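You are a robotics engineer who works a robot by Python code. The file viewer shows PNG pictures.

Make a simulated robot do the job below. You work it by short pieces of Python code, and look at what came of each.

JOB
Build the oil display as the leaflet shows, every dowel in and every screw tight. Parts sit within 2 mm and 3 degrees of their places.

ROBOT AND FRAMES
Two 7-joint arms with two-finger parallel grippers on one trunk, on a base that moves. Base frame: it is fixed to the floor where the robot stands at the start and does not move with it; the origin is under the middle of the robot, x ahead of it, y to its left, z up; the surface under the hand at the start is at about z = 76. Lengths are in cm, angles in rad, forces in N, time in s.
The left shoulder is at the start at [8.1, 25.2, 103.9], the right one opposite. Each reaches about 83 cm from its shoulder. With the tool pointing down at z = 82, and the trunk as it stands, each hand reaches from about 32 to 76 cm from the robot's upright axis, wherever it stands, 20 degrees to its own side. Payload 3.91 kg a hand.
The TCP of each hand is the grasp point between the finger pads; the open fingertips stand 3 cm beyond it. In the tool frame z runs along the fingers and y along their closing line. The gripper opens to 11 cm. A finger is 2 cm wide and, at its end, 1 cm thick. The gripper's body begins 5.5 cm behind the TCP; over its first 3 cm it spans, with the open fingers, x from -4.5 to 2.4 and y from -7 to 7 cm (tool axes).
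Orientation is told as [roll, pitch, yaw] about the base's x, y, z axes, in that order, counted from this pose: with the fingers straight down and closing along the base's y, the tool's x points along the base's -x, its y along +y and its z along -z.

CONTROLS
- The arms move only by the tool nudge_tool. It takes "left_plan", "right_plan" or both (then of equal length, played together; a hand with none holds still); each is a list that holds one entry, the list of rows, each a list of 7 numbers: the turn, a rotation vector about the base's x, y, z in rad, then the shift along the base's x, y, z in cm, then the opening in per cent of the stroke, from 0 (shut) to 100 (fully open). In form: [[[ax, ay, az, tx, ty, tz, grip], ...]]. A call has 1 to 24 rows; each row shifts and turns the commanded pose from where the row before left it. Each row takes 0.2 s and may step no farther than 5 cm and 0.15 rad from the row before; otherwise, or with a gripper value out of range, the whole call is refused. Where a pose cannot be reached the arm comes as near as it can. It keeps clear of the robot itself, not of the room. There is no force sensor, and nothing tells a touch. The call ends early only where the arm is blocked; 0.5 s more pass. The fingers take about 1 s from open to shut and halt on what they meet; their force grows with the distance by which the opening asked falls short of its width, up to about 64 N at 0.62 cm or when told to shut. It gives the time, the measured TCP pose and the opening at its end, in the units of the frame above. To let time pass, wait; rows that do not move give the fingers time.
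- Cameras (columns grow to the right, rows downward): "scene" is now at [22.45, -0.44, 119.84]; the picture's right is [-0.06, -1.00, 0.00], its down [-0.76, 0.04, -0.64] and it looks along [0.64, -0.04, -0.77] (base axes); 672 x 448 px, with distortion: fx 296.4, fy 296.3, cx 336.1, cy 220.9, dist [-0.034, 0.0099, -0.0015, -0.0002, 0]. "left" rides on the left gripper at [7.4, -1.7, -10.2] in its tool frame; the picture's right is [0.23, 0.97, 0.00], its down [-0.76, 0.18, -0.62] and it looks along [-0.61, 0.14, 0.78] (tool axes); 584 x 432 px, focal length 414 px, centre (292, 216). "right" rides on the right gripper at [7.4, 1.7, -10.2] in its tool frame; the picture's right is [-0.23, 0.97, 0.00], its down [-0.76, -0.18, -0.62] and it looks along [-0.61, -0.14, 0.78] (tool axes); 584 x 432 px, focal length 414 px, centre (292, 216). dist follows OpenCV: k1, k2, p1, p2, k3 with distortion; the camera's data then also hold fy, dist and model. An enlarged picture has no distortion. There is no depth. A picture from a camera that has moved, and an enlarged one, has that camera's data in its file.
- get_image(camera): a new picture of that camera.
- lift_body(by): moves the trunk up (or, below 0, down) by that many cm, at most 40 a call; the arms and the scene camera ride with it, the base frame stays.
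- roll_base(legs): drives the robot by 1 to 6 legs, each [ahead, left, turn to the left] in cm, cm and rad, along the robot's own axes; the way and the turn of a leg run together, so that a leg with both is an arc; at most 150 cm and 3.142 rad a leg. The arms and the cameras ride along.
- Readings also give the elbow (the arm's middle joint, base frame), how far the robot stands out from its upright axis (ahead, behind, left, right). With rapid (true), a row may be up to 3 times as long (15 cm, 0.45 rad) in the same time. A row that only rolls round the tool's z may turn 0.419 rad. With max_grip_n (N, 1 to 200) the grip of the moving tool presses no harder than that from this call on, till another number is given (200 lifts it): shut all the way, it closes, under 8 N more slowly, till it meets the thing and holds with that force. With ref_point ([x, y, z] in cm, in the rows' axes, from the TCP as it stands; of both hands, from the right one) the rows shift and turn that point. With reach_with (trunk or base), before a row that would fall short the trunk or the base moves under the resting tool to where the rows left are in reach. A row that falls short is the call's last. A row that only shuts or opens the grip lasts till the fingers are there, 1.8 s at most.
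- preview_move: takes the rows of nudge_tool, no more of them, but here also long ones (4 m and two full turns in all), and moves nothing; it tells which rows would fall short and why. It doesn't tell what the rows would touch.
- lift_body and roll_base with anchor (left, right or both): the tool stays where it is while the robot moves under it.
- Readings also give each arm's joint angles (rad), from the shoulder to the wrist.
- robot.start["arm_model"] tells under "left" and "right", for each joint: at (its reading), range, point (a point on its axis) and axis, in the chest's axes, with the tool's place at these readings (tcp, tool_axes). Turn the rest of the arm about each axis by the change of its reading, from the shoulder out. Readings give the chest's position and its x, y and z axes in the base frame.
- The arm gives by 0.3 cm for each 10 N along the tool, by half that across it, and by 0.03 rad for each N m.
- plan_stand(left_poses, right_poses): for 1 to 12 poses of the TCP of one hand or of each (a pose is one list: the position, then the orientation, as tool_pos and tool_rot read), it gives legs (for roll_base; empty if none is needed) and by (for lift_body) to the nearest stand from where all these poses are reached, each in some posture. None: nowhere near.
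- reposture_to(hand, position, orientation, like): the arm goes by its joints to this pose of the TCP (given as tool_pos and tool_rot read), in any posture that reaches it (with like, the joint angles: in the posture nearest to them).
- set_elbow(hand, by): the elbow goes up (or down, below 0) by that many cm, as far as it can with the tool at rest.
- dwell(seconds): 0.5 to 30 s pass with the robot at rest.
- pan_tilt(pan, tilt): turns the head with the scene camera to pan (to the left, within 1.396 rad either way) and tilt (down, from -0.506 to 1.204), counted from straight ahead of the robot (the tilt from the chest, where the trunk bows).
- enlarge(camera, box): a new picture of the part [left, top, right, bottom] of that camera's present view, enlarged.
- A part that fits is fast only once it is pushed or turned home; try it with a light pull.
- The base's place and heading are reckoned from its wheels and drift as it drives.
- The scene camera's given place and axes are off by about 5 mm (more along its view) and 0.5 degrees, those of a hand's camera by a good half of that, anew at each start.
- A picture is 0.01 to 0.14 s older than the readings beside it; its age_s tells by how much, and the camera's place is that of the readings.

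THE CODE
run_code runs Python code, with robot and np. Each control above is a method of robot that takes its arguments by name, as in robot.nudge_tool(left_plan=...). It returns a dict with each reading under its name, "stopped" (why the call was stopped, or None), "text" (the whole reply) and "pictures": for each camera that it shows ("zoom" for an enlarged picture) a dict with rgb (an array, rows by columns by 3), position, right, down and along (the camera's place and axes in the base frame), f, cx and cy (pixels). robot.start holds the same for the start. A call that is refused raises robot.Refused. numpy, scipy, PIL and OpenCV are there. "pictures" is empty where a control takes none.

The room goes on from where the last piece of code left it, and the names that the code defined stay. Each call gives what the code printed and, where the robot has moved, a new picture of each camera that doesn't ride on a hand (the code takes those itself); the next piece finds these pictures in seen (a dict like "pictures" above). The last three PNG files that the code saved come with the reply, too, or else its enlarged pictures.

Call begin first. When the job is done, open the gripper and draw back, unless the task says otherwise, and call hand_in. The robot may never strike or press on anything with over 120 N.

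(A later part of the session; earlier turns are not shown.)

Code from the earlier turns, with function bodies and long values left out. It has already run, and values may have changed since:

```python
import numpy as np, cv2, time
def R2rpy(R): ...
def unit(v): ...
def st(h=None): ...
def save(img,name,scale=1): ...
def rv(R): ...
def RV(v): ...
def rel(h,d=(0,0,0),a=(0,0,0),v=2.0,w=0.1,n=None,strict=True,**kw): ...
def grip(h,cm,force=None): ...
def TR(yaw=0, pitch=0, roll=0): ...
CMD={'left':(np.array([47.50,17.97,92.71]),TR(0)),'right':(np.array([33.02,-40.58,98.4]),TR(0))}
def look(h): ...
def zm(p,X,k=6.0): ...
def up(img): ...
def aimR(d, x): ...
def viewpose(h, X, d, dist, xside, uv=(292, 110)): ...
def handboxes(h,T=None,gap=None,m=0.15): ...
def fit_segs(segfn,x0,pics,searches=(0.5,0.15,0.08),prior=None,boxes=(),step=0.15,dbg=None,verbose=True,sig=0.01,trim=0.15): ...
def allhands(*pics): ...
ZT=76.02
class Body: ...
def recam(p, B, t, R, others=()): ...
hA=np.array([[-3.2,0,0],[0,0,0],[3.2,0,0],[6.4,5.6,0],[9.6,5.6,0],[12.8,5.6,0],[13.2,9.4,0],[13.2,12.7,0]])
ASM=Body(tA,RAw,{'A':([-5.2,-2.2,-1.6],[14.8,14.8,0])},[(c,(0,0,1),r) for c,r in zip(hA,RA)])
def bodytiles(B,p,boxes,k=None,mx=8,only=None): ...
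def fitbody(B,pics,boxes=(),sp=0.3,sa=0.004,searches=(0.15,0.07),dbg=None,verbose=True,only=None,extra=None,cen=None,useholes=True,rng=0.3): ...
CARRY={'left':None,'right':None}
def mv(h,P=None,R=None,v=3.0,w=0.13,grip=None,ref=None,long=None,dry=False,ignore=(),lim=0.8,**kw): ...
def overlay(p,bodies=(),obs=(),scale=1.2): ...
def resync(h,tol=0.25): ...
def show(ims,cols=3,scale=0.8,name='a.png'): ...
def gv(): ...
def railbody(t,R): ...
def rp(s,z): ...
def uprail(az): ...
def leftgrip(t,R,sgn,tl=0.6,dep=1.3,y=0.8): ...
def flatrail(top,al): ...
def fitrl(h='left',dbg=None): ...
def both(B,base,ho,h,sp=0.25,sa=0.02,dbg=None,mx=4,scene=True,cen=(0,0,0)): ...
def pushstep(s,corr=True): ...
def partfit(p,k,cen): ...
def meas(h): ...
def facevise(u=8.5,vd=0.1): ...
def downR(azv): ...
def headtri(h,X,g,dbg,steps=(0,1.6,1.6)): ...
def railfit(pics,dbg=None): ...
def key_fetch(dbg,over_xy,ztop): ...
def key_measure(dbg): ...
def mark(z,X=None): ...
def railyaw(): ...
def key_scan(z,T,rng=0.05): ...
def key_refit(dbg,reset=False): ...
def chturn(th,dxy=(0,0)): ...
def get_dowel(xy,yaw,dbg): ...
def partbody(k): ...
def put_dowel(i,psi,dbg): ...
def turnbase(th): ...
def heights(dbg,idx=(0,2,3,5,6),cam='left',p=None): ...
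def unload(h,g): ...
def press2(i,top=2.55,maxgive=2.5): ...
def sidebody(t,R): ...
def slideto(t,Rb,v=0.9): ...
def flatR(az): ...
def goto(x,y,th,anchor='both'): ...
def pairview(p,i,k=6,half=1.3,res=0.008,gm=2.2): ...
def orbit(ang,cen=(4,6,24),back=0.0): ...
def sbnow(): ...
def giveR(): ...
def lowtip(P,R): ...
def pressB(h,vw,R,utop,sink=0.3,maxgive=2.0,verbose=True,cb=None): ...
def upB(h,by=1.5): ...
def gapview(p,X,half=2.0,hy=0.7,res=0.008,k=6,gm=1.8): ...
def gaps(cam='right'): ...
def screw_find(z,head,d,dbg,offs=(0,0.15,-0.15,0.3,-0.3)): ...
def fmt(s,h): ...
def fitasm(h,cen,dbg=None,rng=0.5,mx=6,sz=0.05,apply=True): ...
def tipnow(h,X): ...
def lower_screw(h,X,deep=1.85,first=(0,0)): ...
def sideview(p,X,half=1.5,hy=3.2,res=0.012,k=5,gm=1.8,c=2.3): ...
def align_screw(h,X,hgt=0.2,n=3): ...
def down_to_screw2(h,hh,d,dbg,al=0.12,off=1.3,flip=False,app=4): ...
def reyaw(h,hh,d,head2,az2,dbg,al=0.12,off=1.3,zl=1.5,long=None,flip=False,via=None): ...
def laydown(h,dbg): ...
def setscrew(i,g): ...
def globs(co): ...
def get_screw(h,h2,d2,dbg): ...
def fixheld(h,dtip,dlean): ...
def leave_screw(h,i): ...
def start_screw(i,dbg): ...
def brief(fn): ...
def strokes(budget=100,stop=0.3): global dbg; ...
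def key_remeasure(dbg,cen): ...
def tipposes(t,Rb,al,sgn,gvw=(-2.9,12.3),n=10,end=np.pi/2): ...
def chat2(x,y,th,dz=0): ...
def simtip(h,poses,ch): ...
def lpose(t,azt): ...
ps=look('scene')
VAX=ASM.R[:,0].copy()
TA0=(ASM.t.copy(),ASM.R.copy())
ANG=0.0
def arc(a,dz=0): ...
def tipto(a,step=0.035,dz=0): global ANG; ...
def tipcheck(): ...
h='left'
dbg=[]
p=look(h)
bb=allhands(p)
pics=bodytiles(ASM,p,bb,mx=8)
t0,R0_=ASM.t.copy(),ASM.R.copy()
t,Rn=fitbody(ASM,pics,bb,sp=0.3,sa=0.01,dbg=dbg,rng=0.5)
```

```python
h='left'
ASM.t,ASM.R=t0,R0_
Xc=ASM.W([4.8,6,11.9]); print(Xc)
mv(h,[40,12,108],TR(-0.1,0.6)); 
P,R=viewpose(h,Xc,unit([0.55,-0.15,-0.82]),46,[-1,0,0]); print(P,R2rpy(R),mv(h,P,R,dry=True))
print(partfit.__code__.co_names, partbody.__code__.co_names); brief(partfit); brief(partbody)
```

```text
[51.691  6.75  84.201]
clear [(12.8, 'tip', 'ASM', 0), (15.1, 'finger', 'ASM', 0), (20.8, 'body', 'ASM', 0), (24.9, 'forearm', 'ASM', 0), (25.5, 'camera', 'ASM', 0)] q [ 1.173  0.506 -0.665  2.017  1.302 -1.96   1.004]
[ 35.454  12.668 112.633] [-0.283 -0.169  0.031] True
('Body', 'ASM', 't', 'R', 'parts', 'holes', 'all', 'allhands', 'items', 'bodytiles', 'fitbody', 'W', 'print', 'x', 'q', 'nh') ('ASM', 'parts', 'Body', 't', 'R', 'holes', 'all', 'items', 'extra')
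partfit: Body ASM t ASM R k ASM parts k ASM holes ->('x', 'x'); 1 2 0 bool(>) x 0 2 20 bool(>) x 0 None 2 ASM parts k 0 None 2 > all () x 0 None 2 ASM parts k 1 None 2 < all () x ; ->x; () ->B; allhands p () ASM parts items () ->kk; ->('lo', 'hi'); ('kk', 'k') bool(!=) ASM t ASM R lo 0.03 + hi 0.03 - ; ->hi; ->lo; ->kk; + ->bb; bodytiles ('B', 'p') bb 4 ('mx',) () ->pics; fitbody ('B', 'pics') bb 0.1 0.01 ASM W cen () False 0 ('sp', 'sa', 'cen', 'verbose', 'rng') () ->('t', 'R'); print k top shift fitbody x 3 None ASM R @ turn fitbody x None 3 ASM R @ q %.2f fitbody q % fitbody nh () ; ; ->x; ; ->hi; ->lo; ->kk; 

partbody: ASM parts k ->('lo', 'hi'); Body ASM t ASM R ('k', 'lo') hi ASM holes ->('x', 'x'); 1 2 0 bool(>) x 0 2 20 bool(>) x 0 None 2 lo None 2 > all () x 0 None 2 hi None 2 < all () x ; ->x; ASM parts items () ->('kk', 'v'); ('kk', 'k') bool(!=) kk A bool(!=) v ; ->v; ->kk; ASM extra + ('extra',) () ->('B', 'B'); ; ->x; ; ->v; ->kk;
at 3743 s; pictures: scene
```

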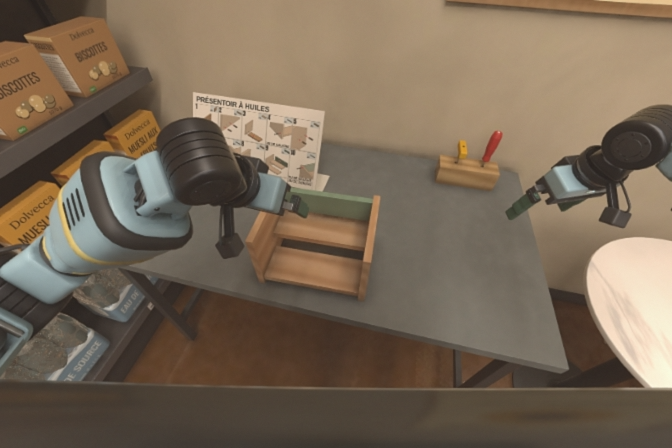

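```python
h='left'; mv(h,P,R); resync(h)
ASM.R=aimR(unit([ASM.R[0,2],ASM.R[1,2],0]),unit([ASM.R[0,0],ASM.R[1,0],0])); ASM.t=np.r_[ASM.t[:2],ZT+2.2]; print(ASM.R.round(3))
dbg=[]; p=look(h); bb=allhands(p); pics=bodytiles(ASM,p,bb,mx=9); t0,R0_=ASM.t.copy(),ASM.R.copy()
t,Rn=fitbody(ASM,pics,bb,sp=0.3,sa=0.005,dbg=dbg,rng=0.6,searches=(0.3,0.15,0.07)); print(t-t0,rv(Rn@R0_.T)); ASM.t,ASM.R=t,Rn
def partdev(pics,p):
    for k,(lo,hi) in ASM.parts.items():
        B=Body(ASM.t.copy(),ASM.R.copy(),{k:(lo,hi)},[])
        bb=allhands(p)+[(ASM.t,ASM.R,l+0.03,u-0.03) for kk,(l,u) in ASM.parts.items() if kk!=k]
        fitbody(B,pics,bb,sp=0.15,sa=0.01,verbose=False,rng=0,searches=(0.25,0.12,0.06))
        print(k,'shift',(fitbody.x[3:]@ASM.R).round(2),'turn deg',np.degrees(fitbody.x[:3]@ASM.R).round(1),'q %.2f'%fitbody.q,'segs',len(fit_segs.obs))
partdev(pics,p)
save(up(overlay(p,[ASM])),'b.png',1.8); show(dbg,4,0.6)
```

```text
[[ 1.     0.    -0.003]
 [-0.003  0.    -1.   ]
 [ 0.     1.     0.   ]]
fitbody segs 78 holes 0 med 0.0134 inl 0.74 x [-0.002  0.    -0.001 -0.108 -0.084 -0.045] sd [0.002 0.001 0.003]
[-0.099 -0.088 -0.062] [-0.002  0.    -0.001]
A shift [-0.01  0.15  0.  ] turn deg [ 0.2 -0.   0.2] q 0.99 segs 15
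S1 shift [ 0.04 -0.09  0.01] turn deg [-0.1 -0.1  0.2] q 1.00 segs 11
S2 shift [ 0.07 -0.01  0.02] turn deg [0.2 0.1 1. ] q 0.95 segs 18
R shift [-0.03  0.02 -0.03] turn deg [-0.1 -0.2  1.2] q 0.98 segs 22
B shift [-0.12  0.11 -0.06] turn deg [-0.1  0.   0. ] q 1.00 segs 12
at 3744 s; pictures: scene, b.png, a.png
```

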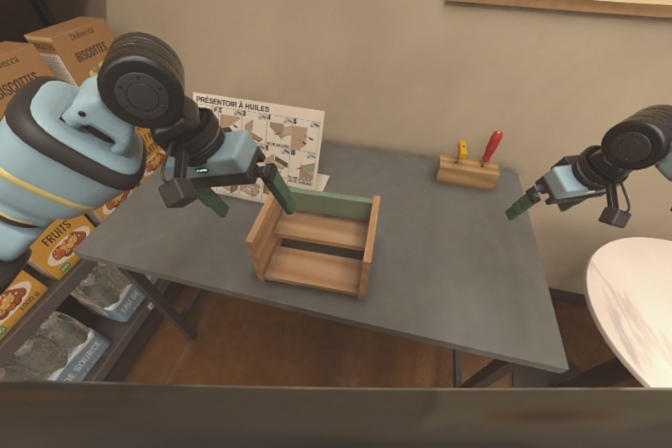

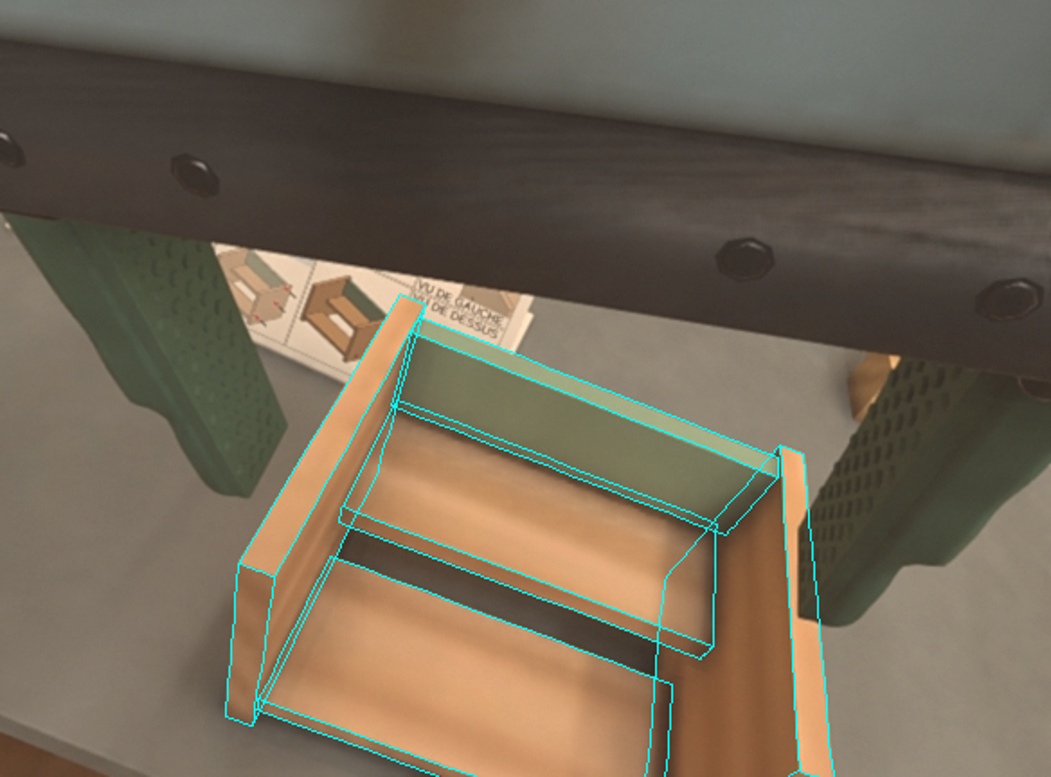

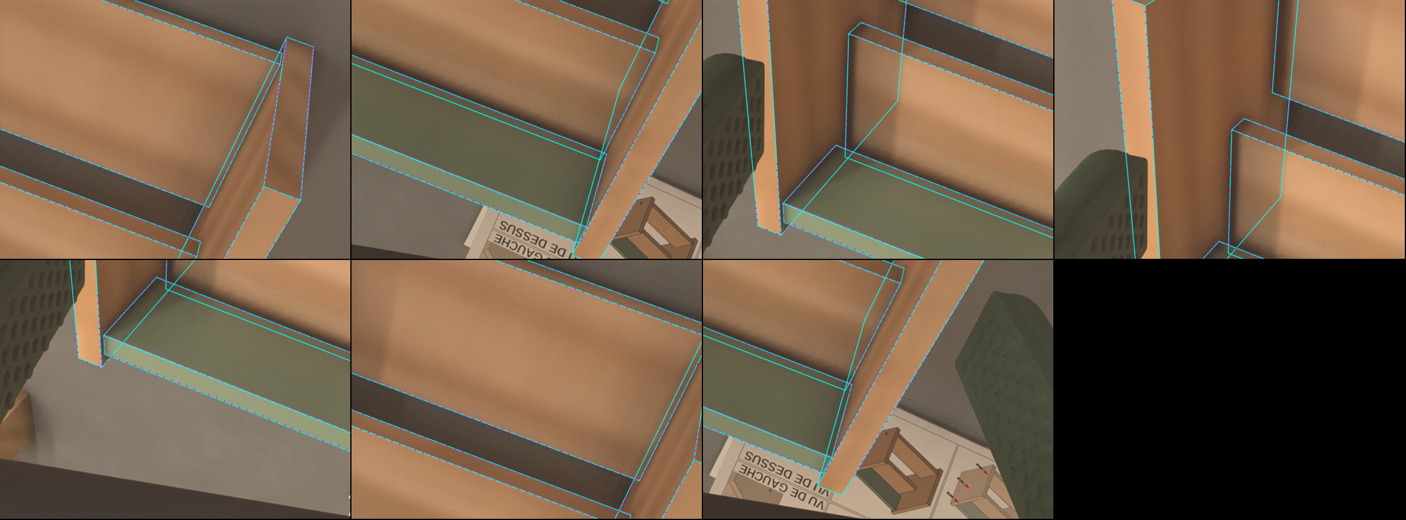

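```python
VIEWS=[]
def addview(h):
    p=look(h); bb=allhands(p); pics=bodytiles(ASM,p,bb,mx=9)
    t,Rn=fitbody(ASM,pics,bb,sp=0.3,sa=0.005,cen=p['position'],rng=0.5,searches=(0.3,0.15,0.07))
    recam(p,ASM,t,Rn,pics); VIEWS.append((p,pics)); return p
addview('left')
h='left'
P,R=viewpose(h,Xc,unit([0.93,-0.22,-0.28]),44,[0,0,-1]); print(P,R2rpy(R))
if mv(h,P,R,dry=True): mv(h,P,R); resync(h); p=addview(h); save(up(overlay(p,[ASM])),'a.png',1.6)
st(h)
```

```text
fitbody segs 81 holes 0 med 0.0118 inl 0.76 x [ 0.     0.     0.     0.005 -0.01   0.012] sd [0.011 0.008 0.008]
[23.406 14.166 95.304] [-0.099 -0.874 -0.232]
['left hand would fall short: row 8, 9, 10, 11, 12 (row 8: joint 4 at its end (1 is at the shoulder); short by 0.8 cm and 0.035 rad; no clear posture reaches the last pose from here; it does with the base 0.0 cm ahead and 10.0 to the left; it does with the tool ']
left [35.4, 12.81, 112.71] [-0.279, -0.168, 0.031] gap 10.99 q [1.307, 0.623, -0.85, 2.018, 1.414, -1.796, 1.045] elb [16.27, 39.04, 115.09]
at 3744 s; pictures: scene, 8821_zoom.png, 8822_zoom.png, 8823_zoom.png
```

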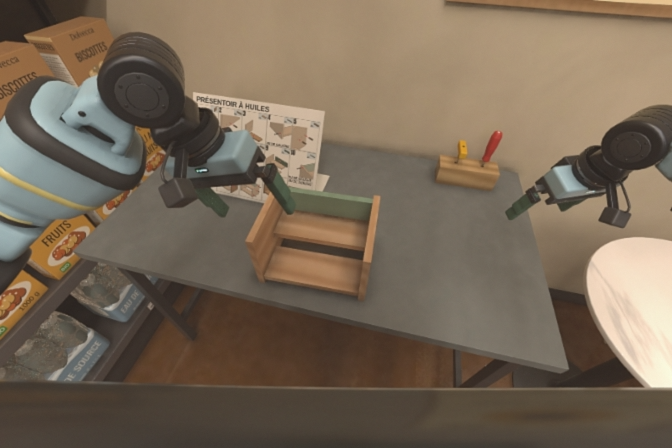

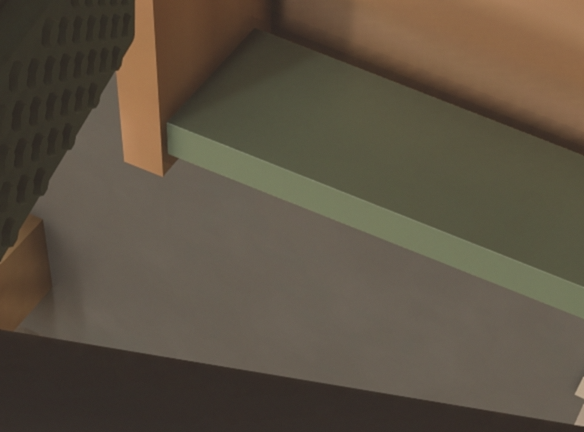

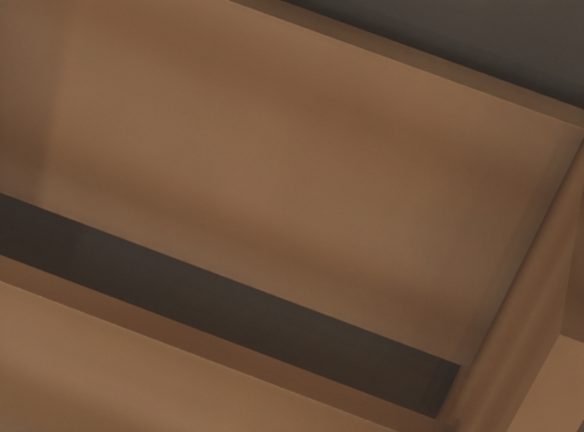

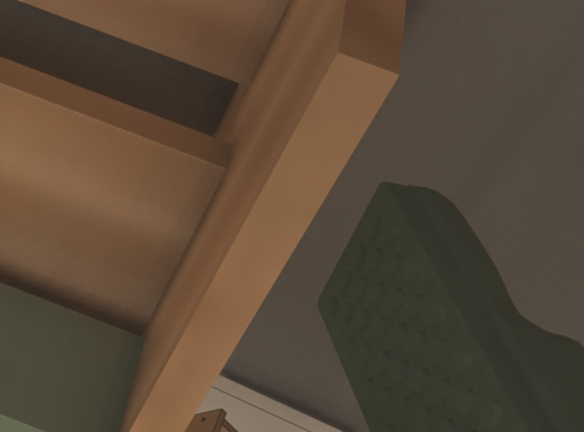

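```python
def tryview(h,X,d,dist,xs):
    P,R=viewpose(h,X,unit(d),dist,xs); print(h,P,R2rpy(R))
    if not mv(h,P,R,dry=True): return None
    mv(h,P,R); resync(h); return addview(h)
pA=tryview('left',Xc+[0,3,0],[0.72,-0.6,-0.35],44,[0,0,-1])
pB=tryview('right',Xc+[0,-3,0],[0.68,0.62,-0.38],44,[0,0,-1])
show([up(overlay(p_,[ASM])) for p_ in (pA,pB) if p_ is not None],2,1.35)
```

```text
left [30.361 28.442 97.389] [-0.099 -0.802 -0.695]
clear [(10.0, 'tip', 'ASM', 4), (12.4, 'finger', 'ASM', 4), (17.9, 'body', 'ASM', 5), (18.5, 'tip', 'table', 7), (20.4, 'finger', 'table', 7)] q [ 0.458  1.314 -0.614  2.064  1.633 -0.699 -0.512]
  resync left [-0.224  0.029  0.138] [ 0.001 -0.008  0.001]
fitbody segs 59 holes 0 med 0.0106 inl 0.86 x [ 0.002 -0.001  0.     0.025  0.004  0.098] sd [0.005 0.004 0.005]
right [ 31.47  -15.447  98.75 ] [ 0.098 -0.767  0.739]
['right hand would fall short: row 12 (row 12: joint 4 at its end (1 is at the shoulder); short by 1.5 cm and 0.035 rad; no clear posture reaches the last pose from here; it does with the base 0.0 cm ahead and 10.0 to the left; it does with the tool turned by [-']
at 3746 s; pictures: scene, a.png
```

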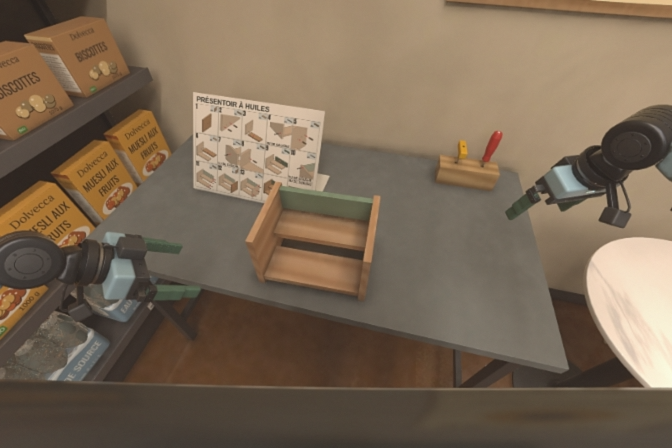

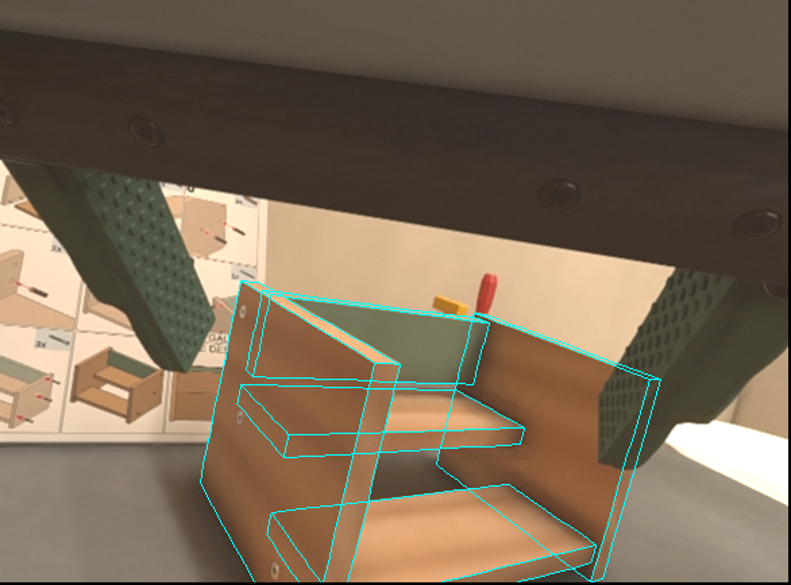

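```python
pB=tryview('right',Xc+[0,-4,-1],[0.55,0.74,-0.4],41,[0,0,-1])
allp=[z_ for p_,pics in VIEWS for z_ in pics]
def partdev2():
    for k,(lo,hi) in ASM.parts.items():
        B=Body(ASM.t.copy(),ASM.R.copy(),{k:(lo,hi)},[])
        bb=[(ASM.t,ASM.R,l+0.03,u-0.03) for kk,(l,u) in ASM.parts.items() if kk!=k]+[b_ for p_,_ in VIEWS[-2:] for b_ in handboxes(p_['cam'],p_['tool'])]+HB0
        fitbody(B,allp,bb,sp=0.15,sa=0.01,verbose=False,rng=0,searches=(0.2,0.1,0.06))
        print(k,'shift',(fitbody.x[3:]@ASM.R).round(2),'turn deg',np.degrees(fitbody.x[:3]@ASM.R).round(1),'q %.2f'%fitbody.q,'segs',len(fit_segs.obs))
HB0=handboxes('left',VIEWS[0][0]['tool'])
partdev2()
ims=[up(zm(pA,ASM.W([*hA[i][:2],-1.6]),6))[116:316,192:392] for i in (1,4,7)]
if pB is not None: ims+=[up(zm(pB,ASM.W([*hA[i][:2],25.4]),6))[116:316,192:392] for i in (1,4,7)]; save(up(overlay(pB,[ASM])),'b.png',1.4)
show([np.clip(i_*1.3,0,255).astype(np.uint8) for i_ in ims],3,1.6)
```

```text
right [ 37.311 -17.539  97.048] [ 0.098 -0.749  0.932]
clear [(9.9, 'tip', 'ASM', 9), (12.1, 'finger', 'ASM', 9), (16.3, 'body', 'ASM', 9), (17.9, 'tip', 'table', 9), (19.7, 'finger', 'table', 9)] q [ 1.32   1.124 -1.62   2.283  0.805 -0.674  0.611]
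fitbody segs 52 holes 1 med 0.0067 inl 0.93 x [ 0.001  0.001  0.002  0.034 -0.02  -0.036] sd [0.004 0.004 0.004]
A shift [ 0.    0.01 -0.  ] turn deg [-0.  0.  0.] q 0.97 segs 41
S1 shift [ 0.   -0.01  0.02] turn deg [ 0.  0. -0.] q 1.00 segs 23
S2 shift [0.03 0.   0.02] turn deg [0.1 0.1 0.4] q 0.88 segs 42
R shift [-0.   -0.   -0.02] turn deg [-0.  -0.1  1.2] q 0.96 segs 43
B shift [0. 0. 0.] turn deg [ 0. -0.  0.] q 0.99 segs 41
at 3749 s; pictures: scene, b.png, a.png
```

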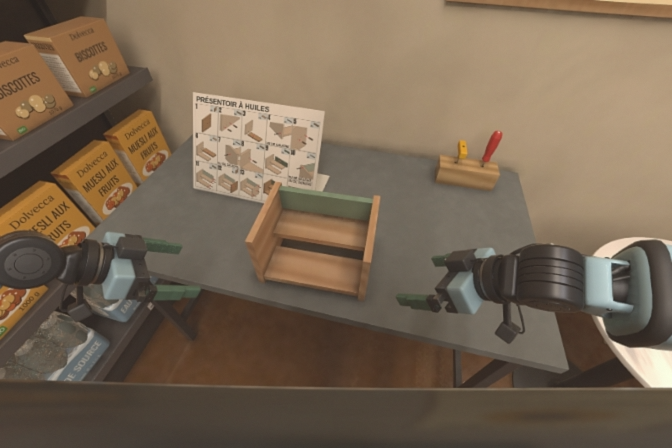

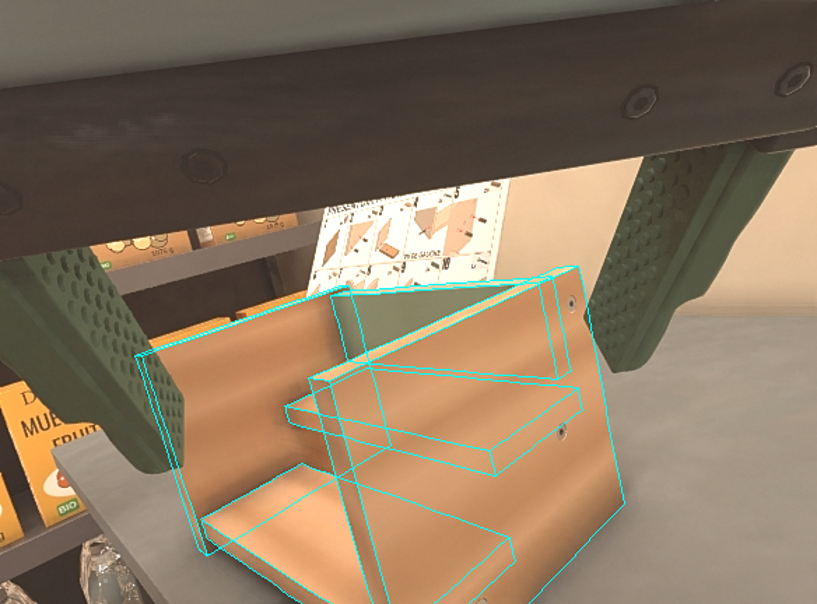

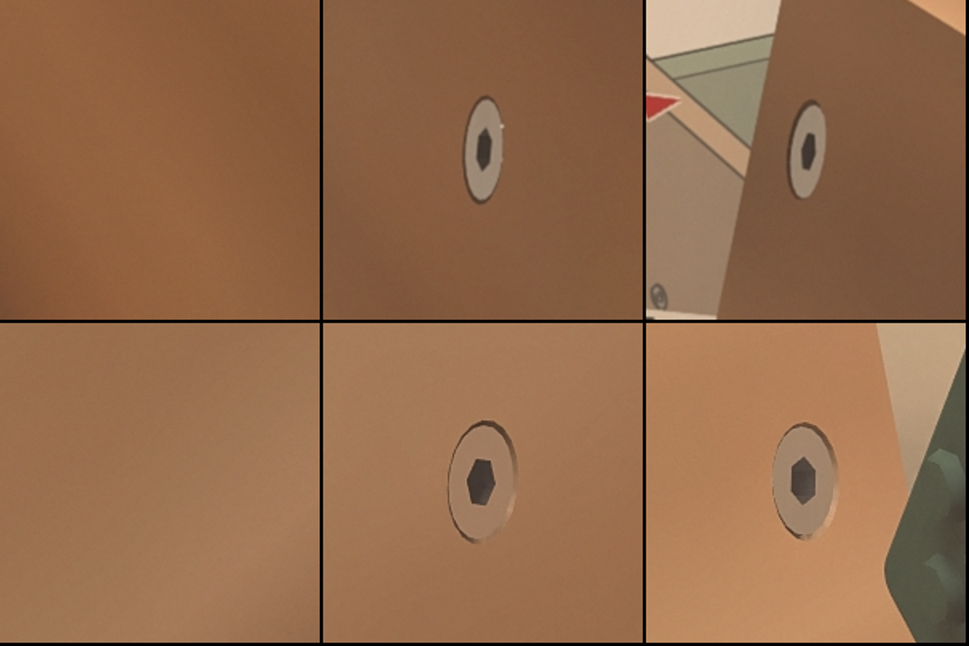

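```python
ims=[]
for h,u__ in (('left',-1.6),('right',25.4)):
    mv(h,CMD[h][0]+[0,0,-6]); p=look(h); ims.append(np.clip(up(zm(p,ASM.W([0,0,u__]),5))*1.3,0,255).astype(np.uint8))
mv('left',[30,36,106],TR(-0.2,0.6)); mv('right',[36,-32,106],TR(0.3,0.6))
robot.dwell(seconds=2); ps=look('scene')
ims+=[zm(ps,np.array([93.7,-34,86]),5)['rgb'][:432,:584],zm(ps,Xc,2.8)['rgb'][:432,:584]]
show(ims,2,1.0); st()
```

```text
Traceback (most recent call last):
  File "code401", line 4, in <module>
    mv('left',[30,36,106],TR(-0.2,0.6)); mv('right',[36,-32,106],TR(0.3,0.6))
                                         ~~^^^^^^^^^^^^^^^^^^^^^^^^^^^^^^^^^^
Stop: right hand would fall short: row 10, 11, 12 (row 10: joint 4 at its end (1 is at the shoulder); short by 1.7 cm and 0.052 rad; the last pose is in reach with the trunk moved by -25.0 cm; with reach_with the robot looks for a place from which the rows are in re
at 3752 s; pictures: scene, 8858_zoom.png, 8862_zoom.png
```

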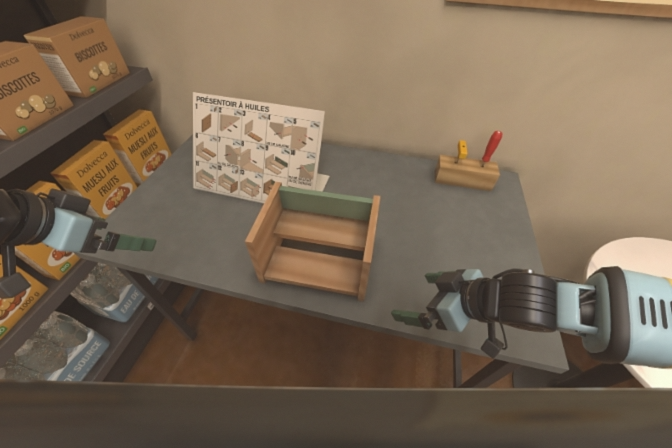

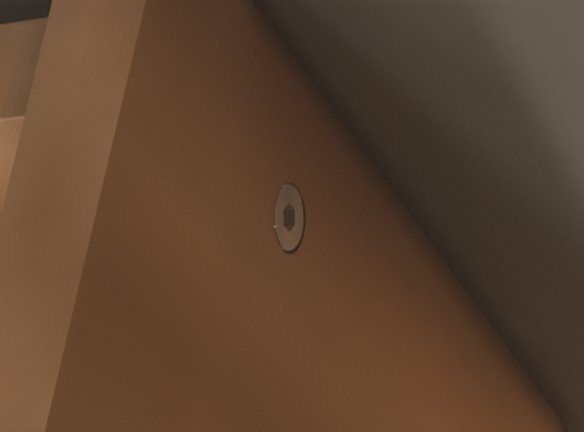

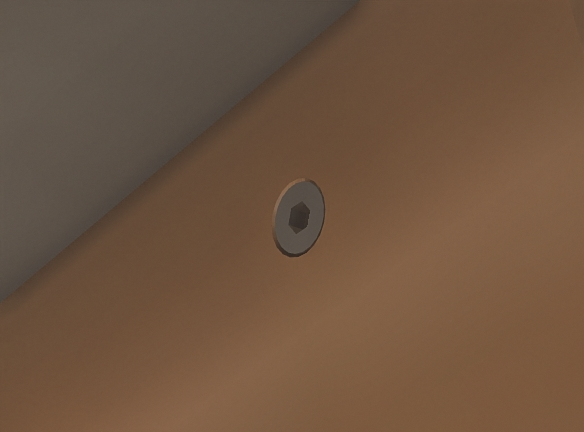

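```python
mv('right',[48,-36,104],TR(0.3,0.4))
robot.dwell(seconds=2); ps=look('scene')
show([zm(ps,np.array([93.7,-34,86]),5)['rgb'],zm(ps,Xc+[6,8,0],2.4)['rgb']],2,1.1); st()
```

```text
left [30.02, 35.74, 105.92] [-0.002, -0.596, -0.199] gap 10.99 q [0.607, 1.492, -0.524, 2.225, 1.262, -0.986, 0.372] elb [-8.63, 50.47, 122.37]
right [48.18, -36.03, 103.88] [0.002, -0.397, 0.297] gap 10.98 q [1.585, 1.279, -1.511, 2.016, 1.25, -1.196, 0.675] elb [19.91, -60.9, 123.35]
at 3757 s; pictures: scene, a.png
```

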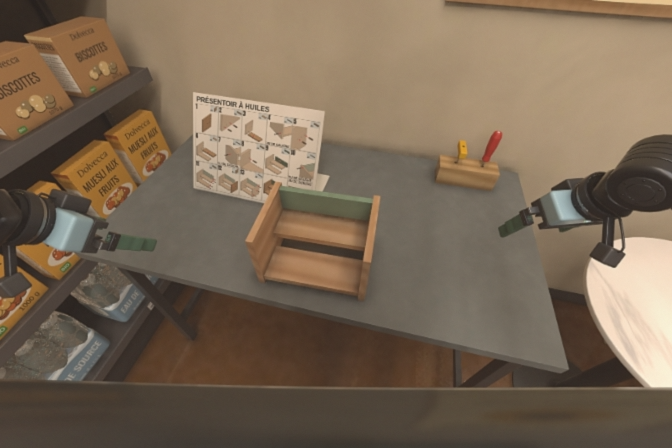

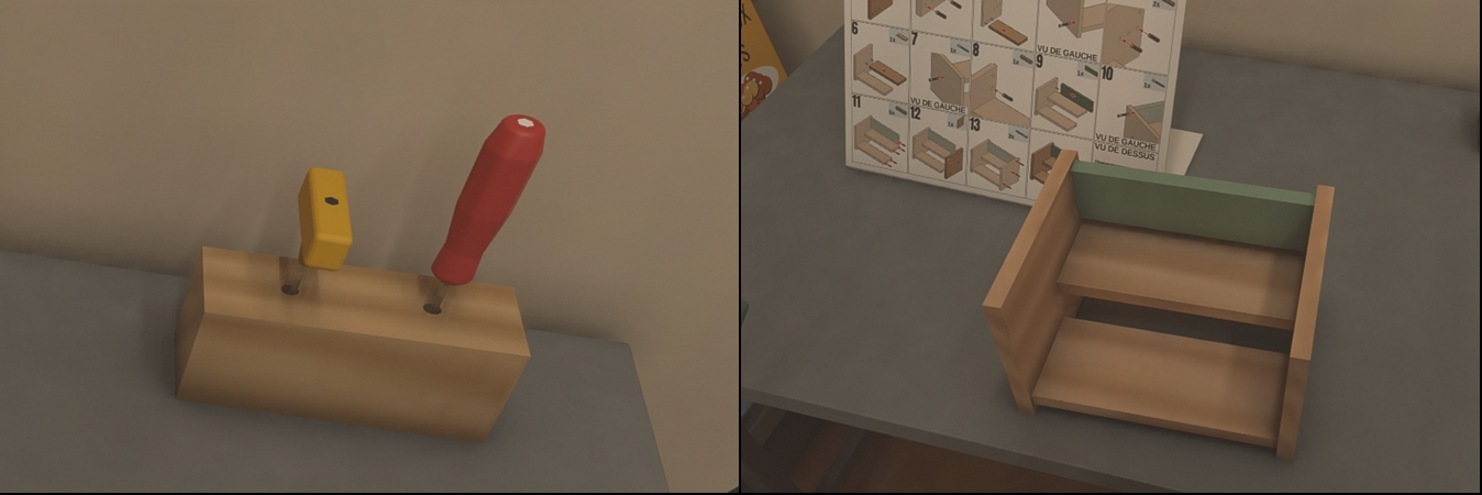

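Request:
hand_in()

```text
Handed in.
```

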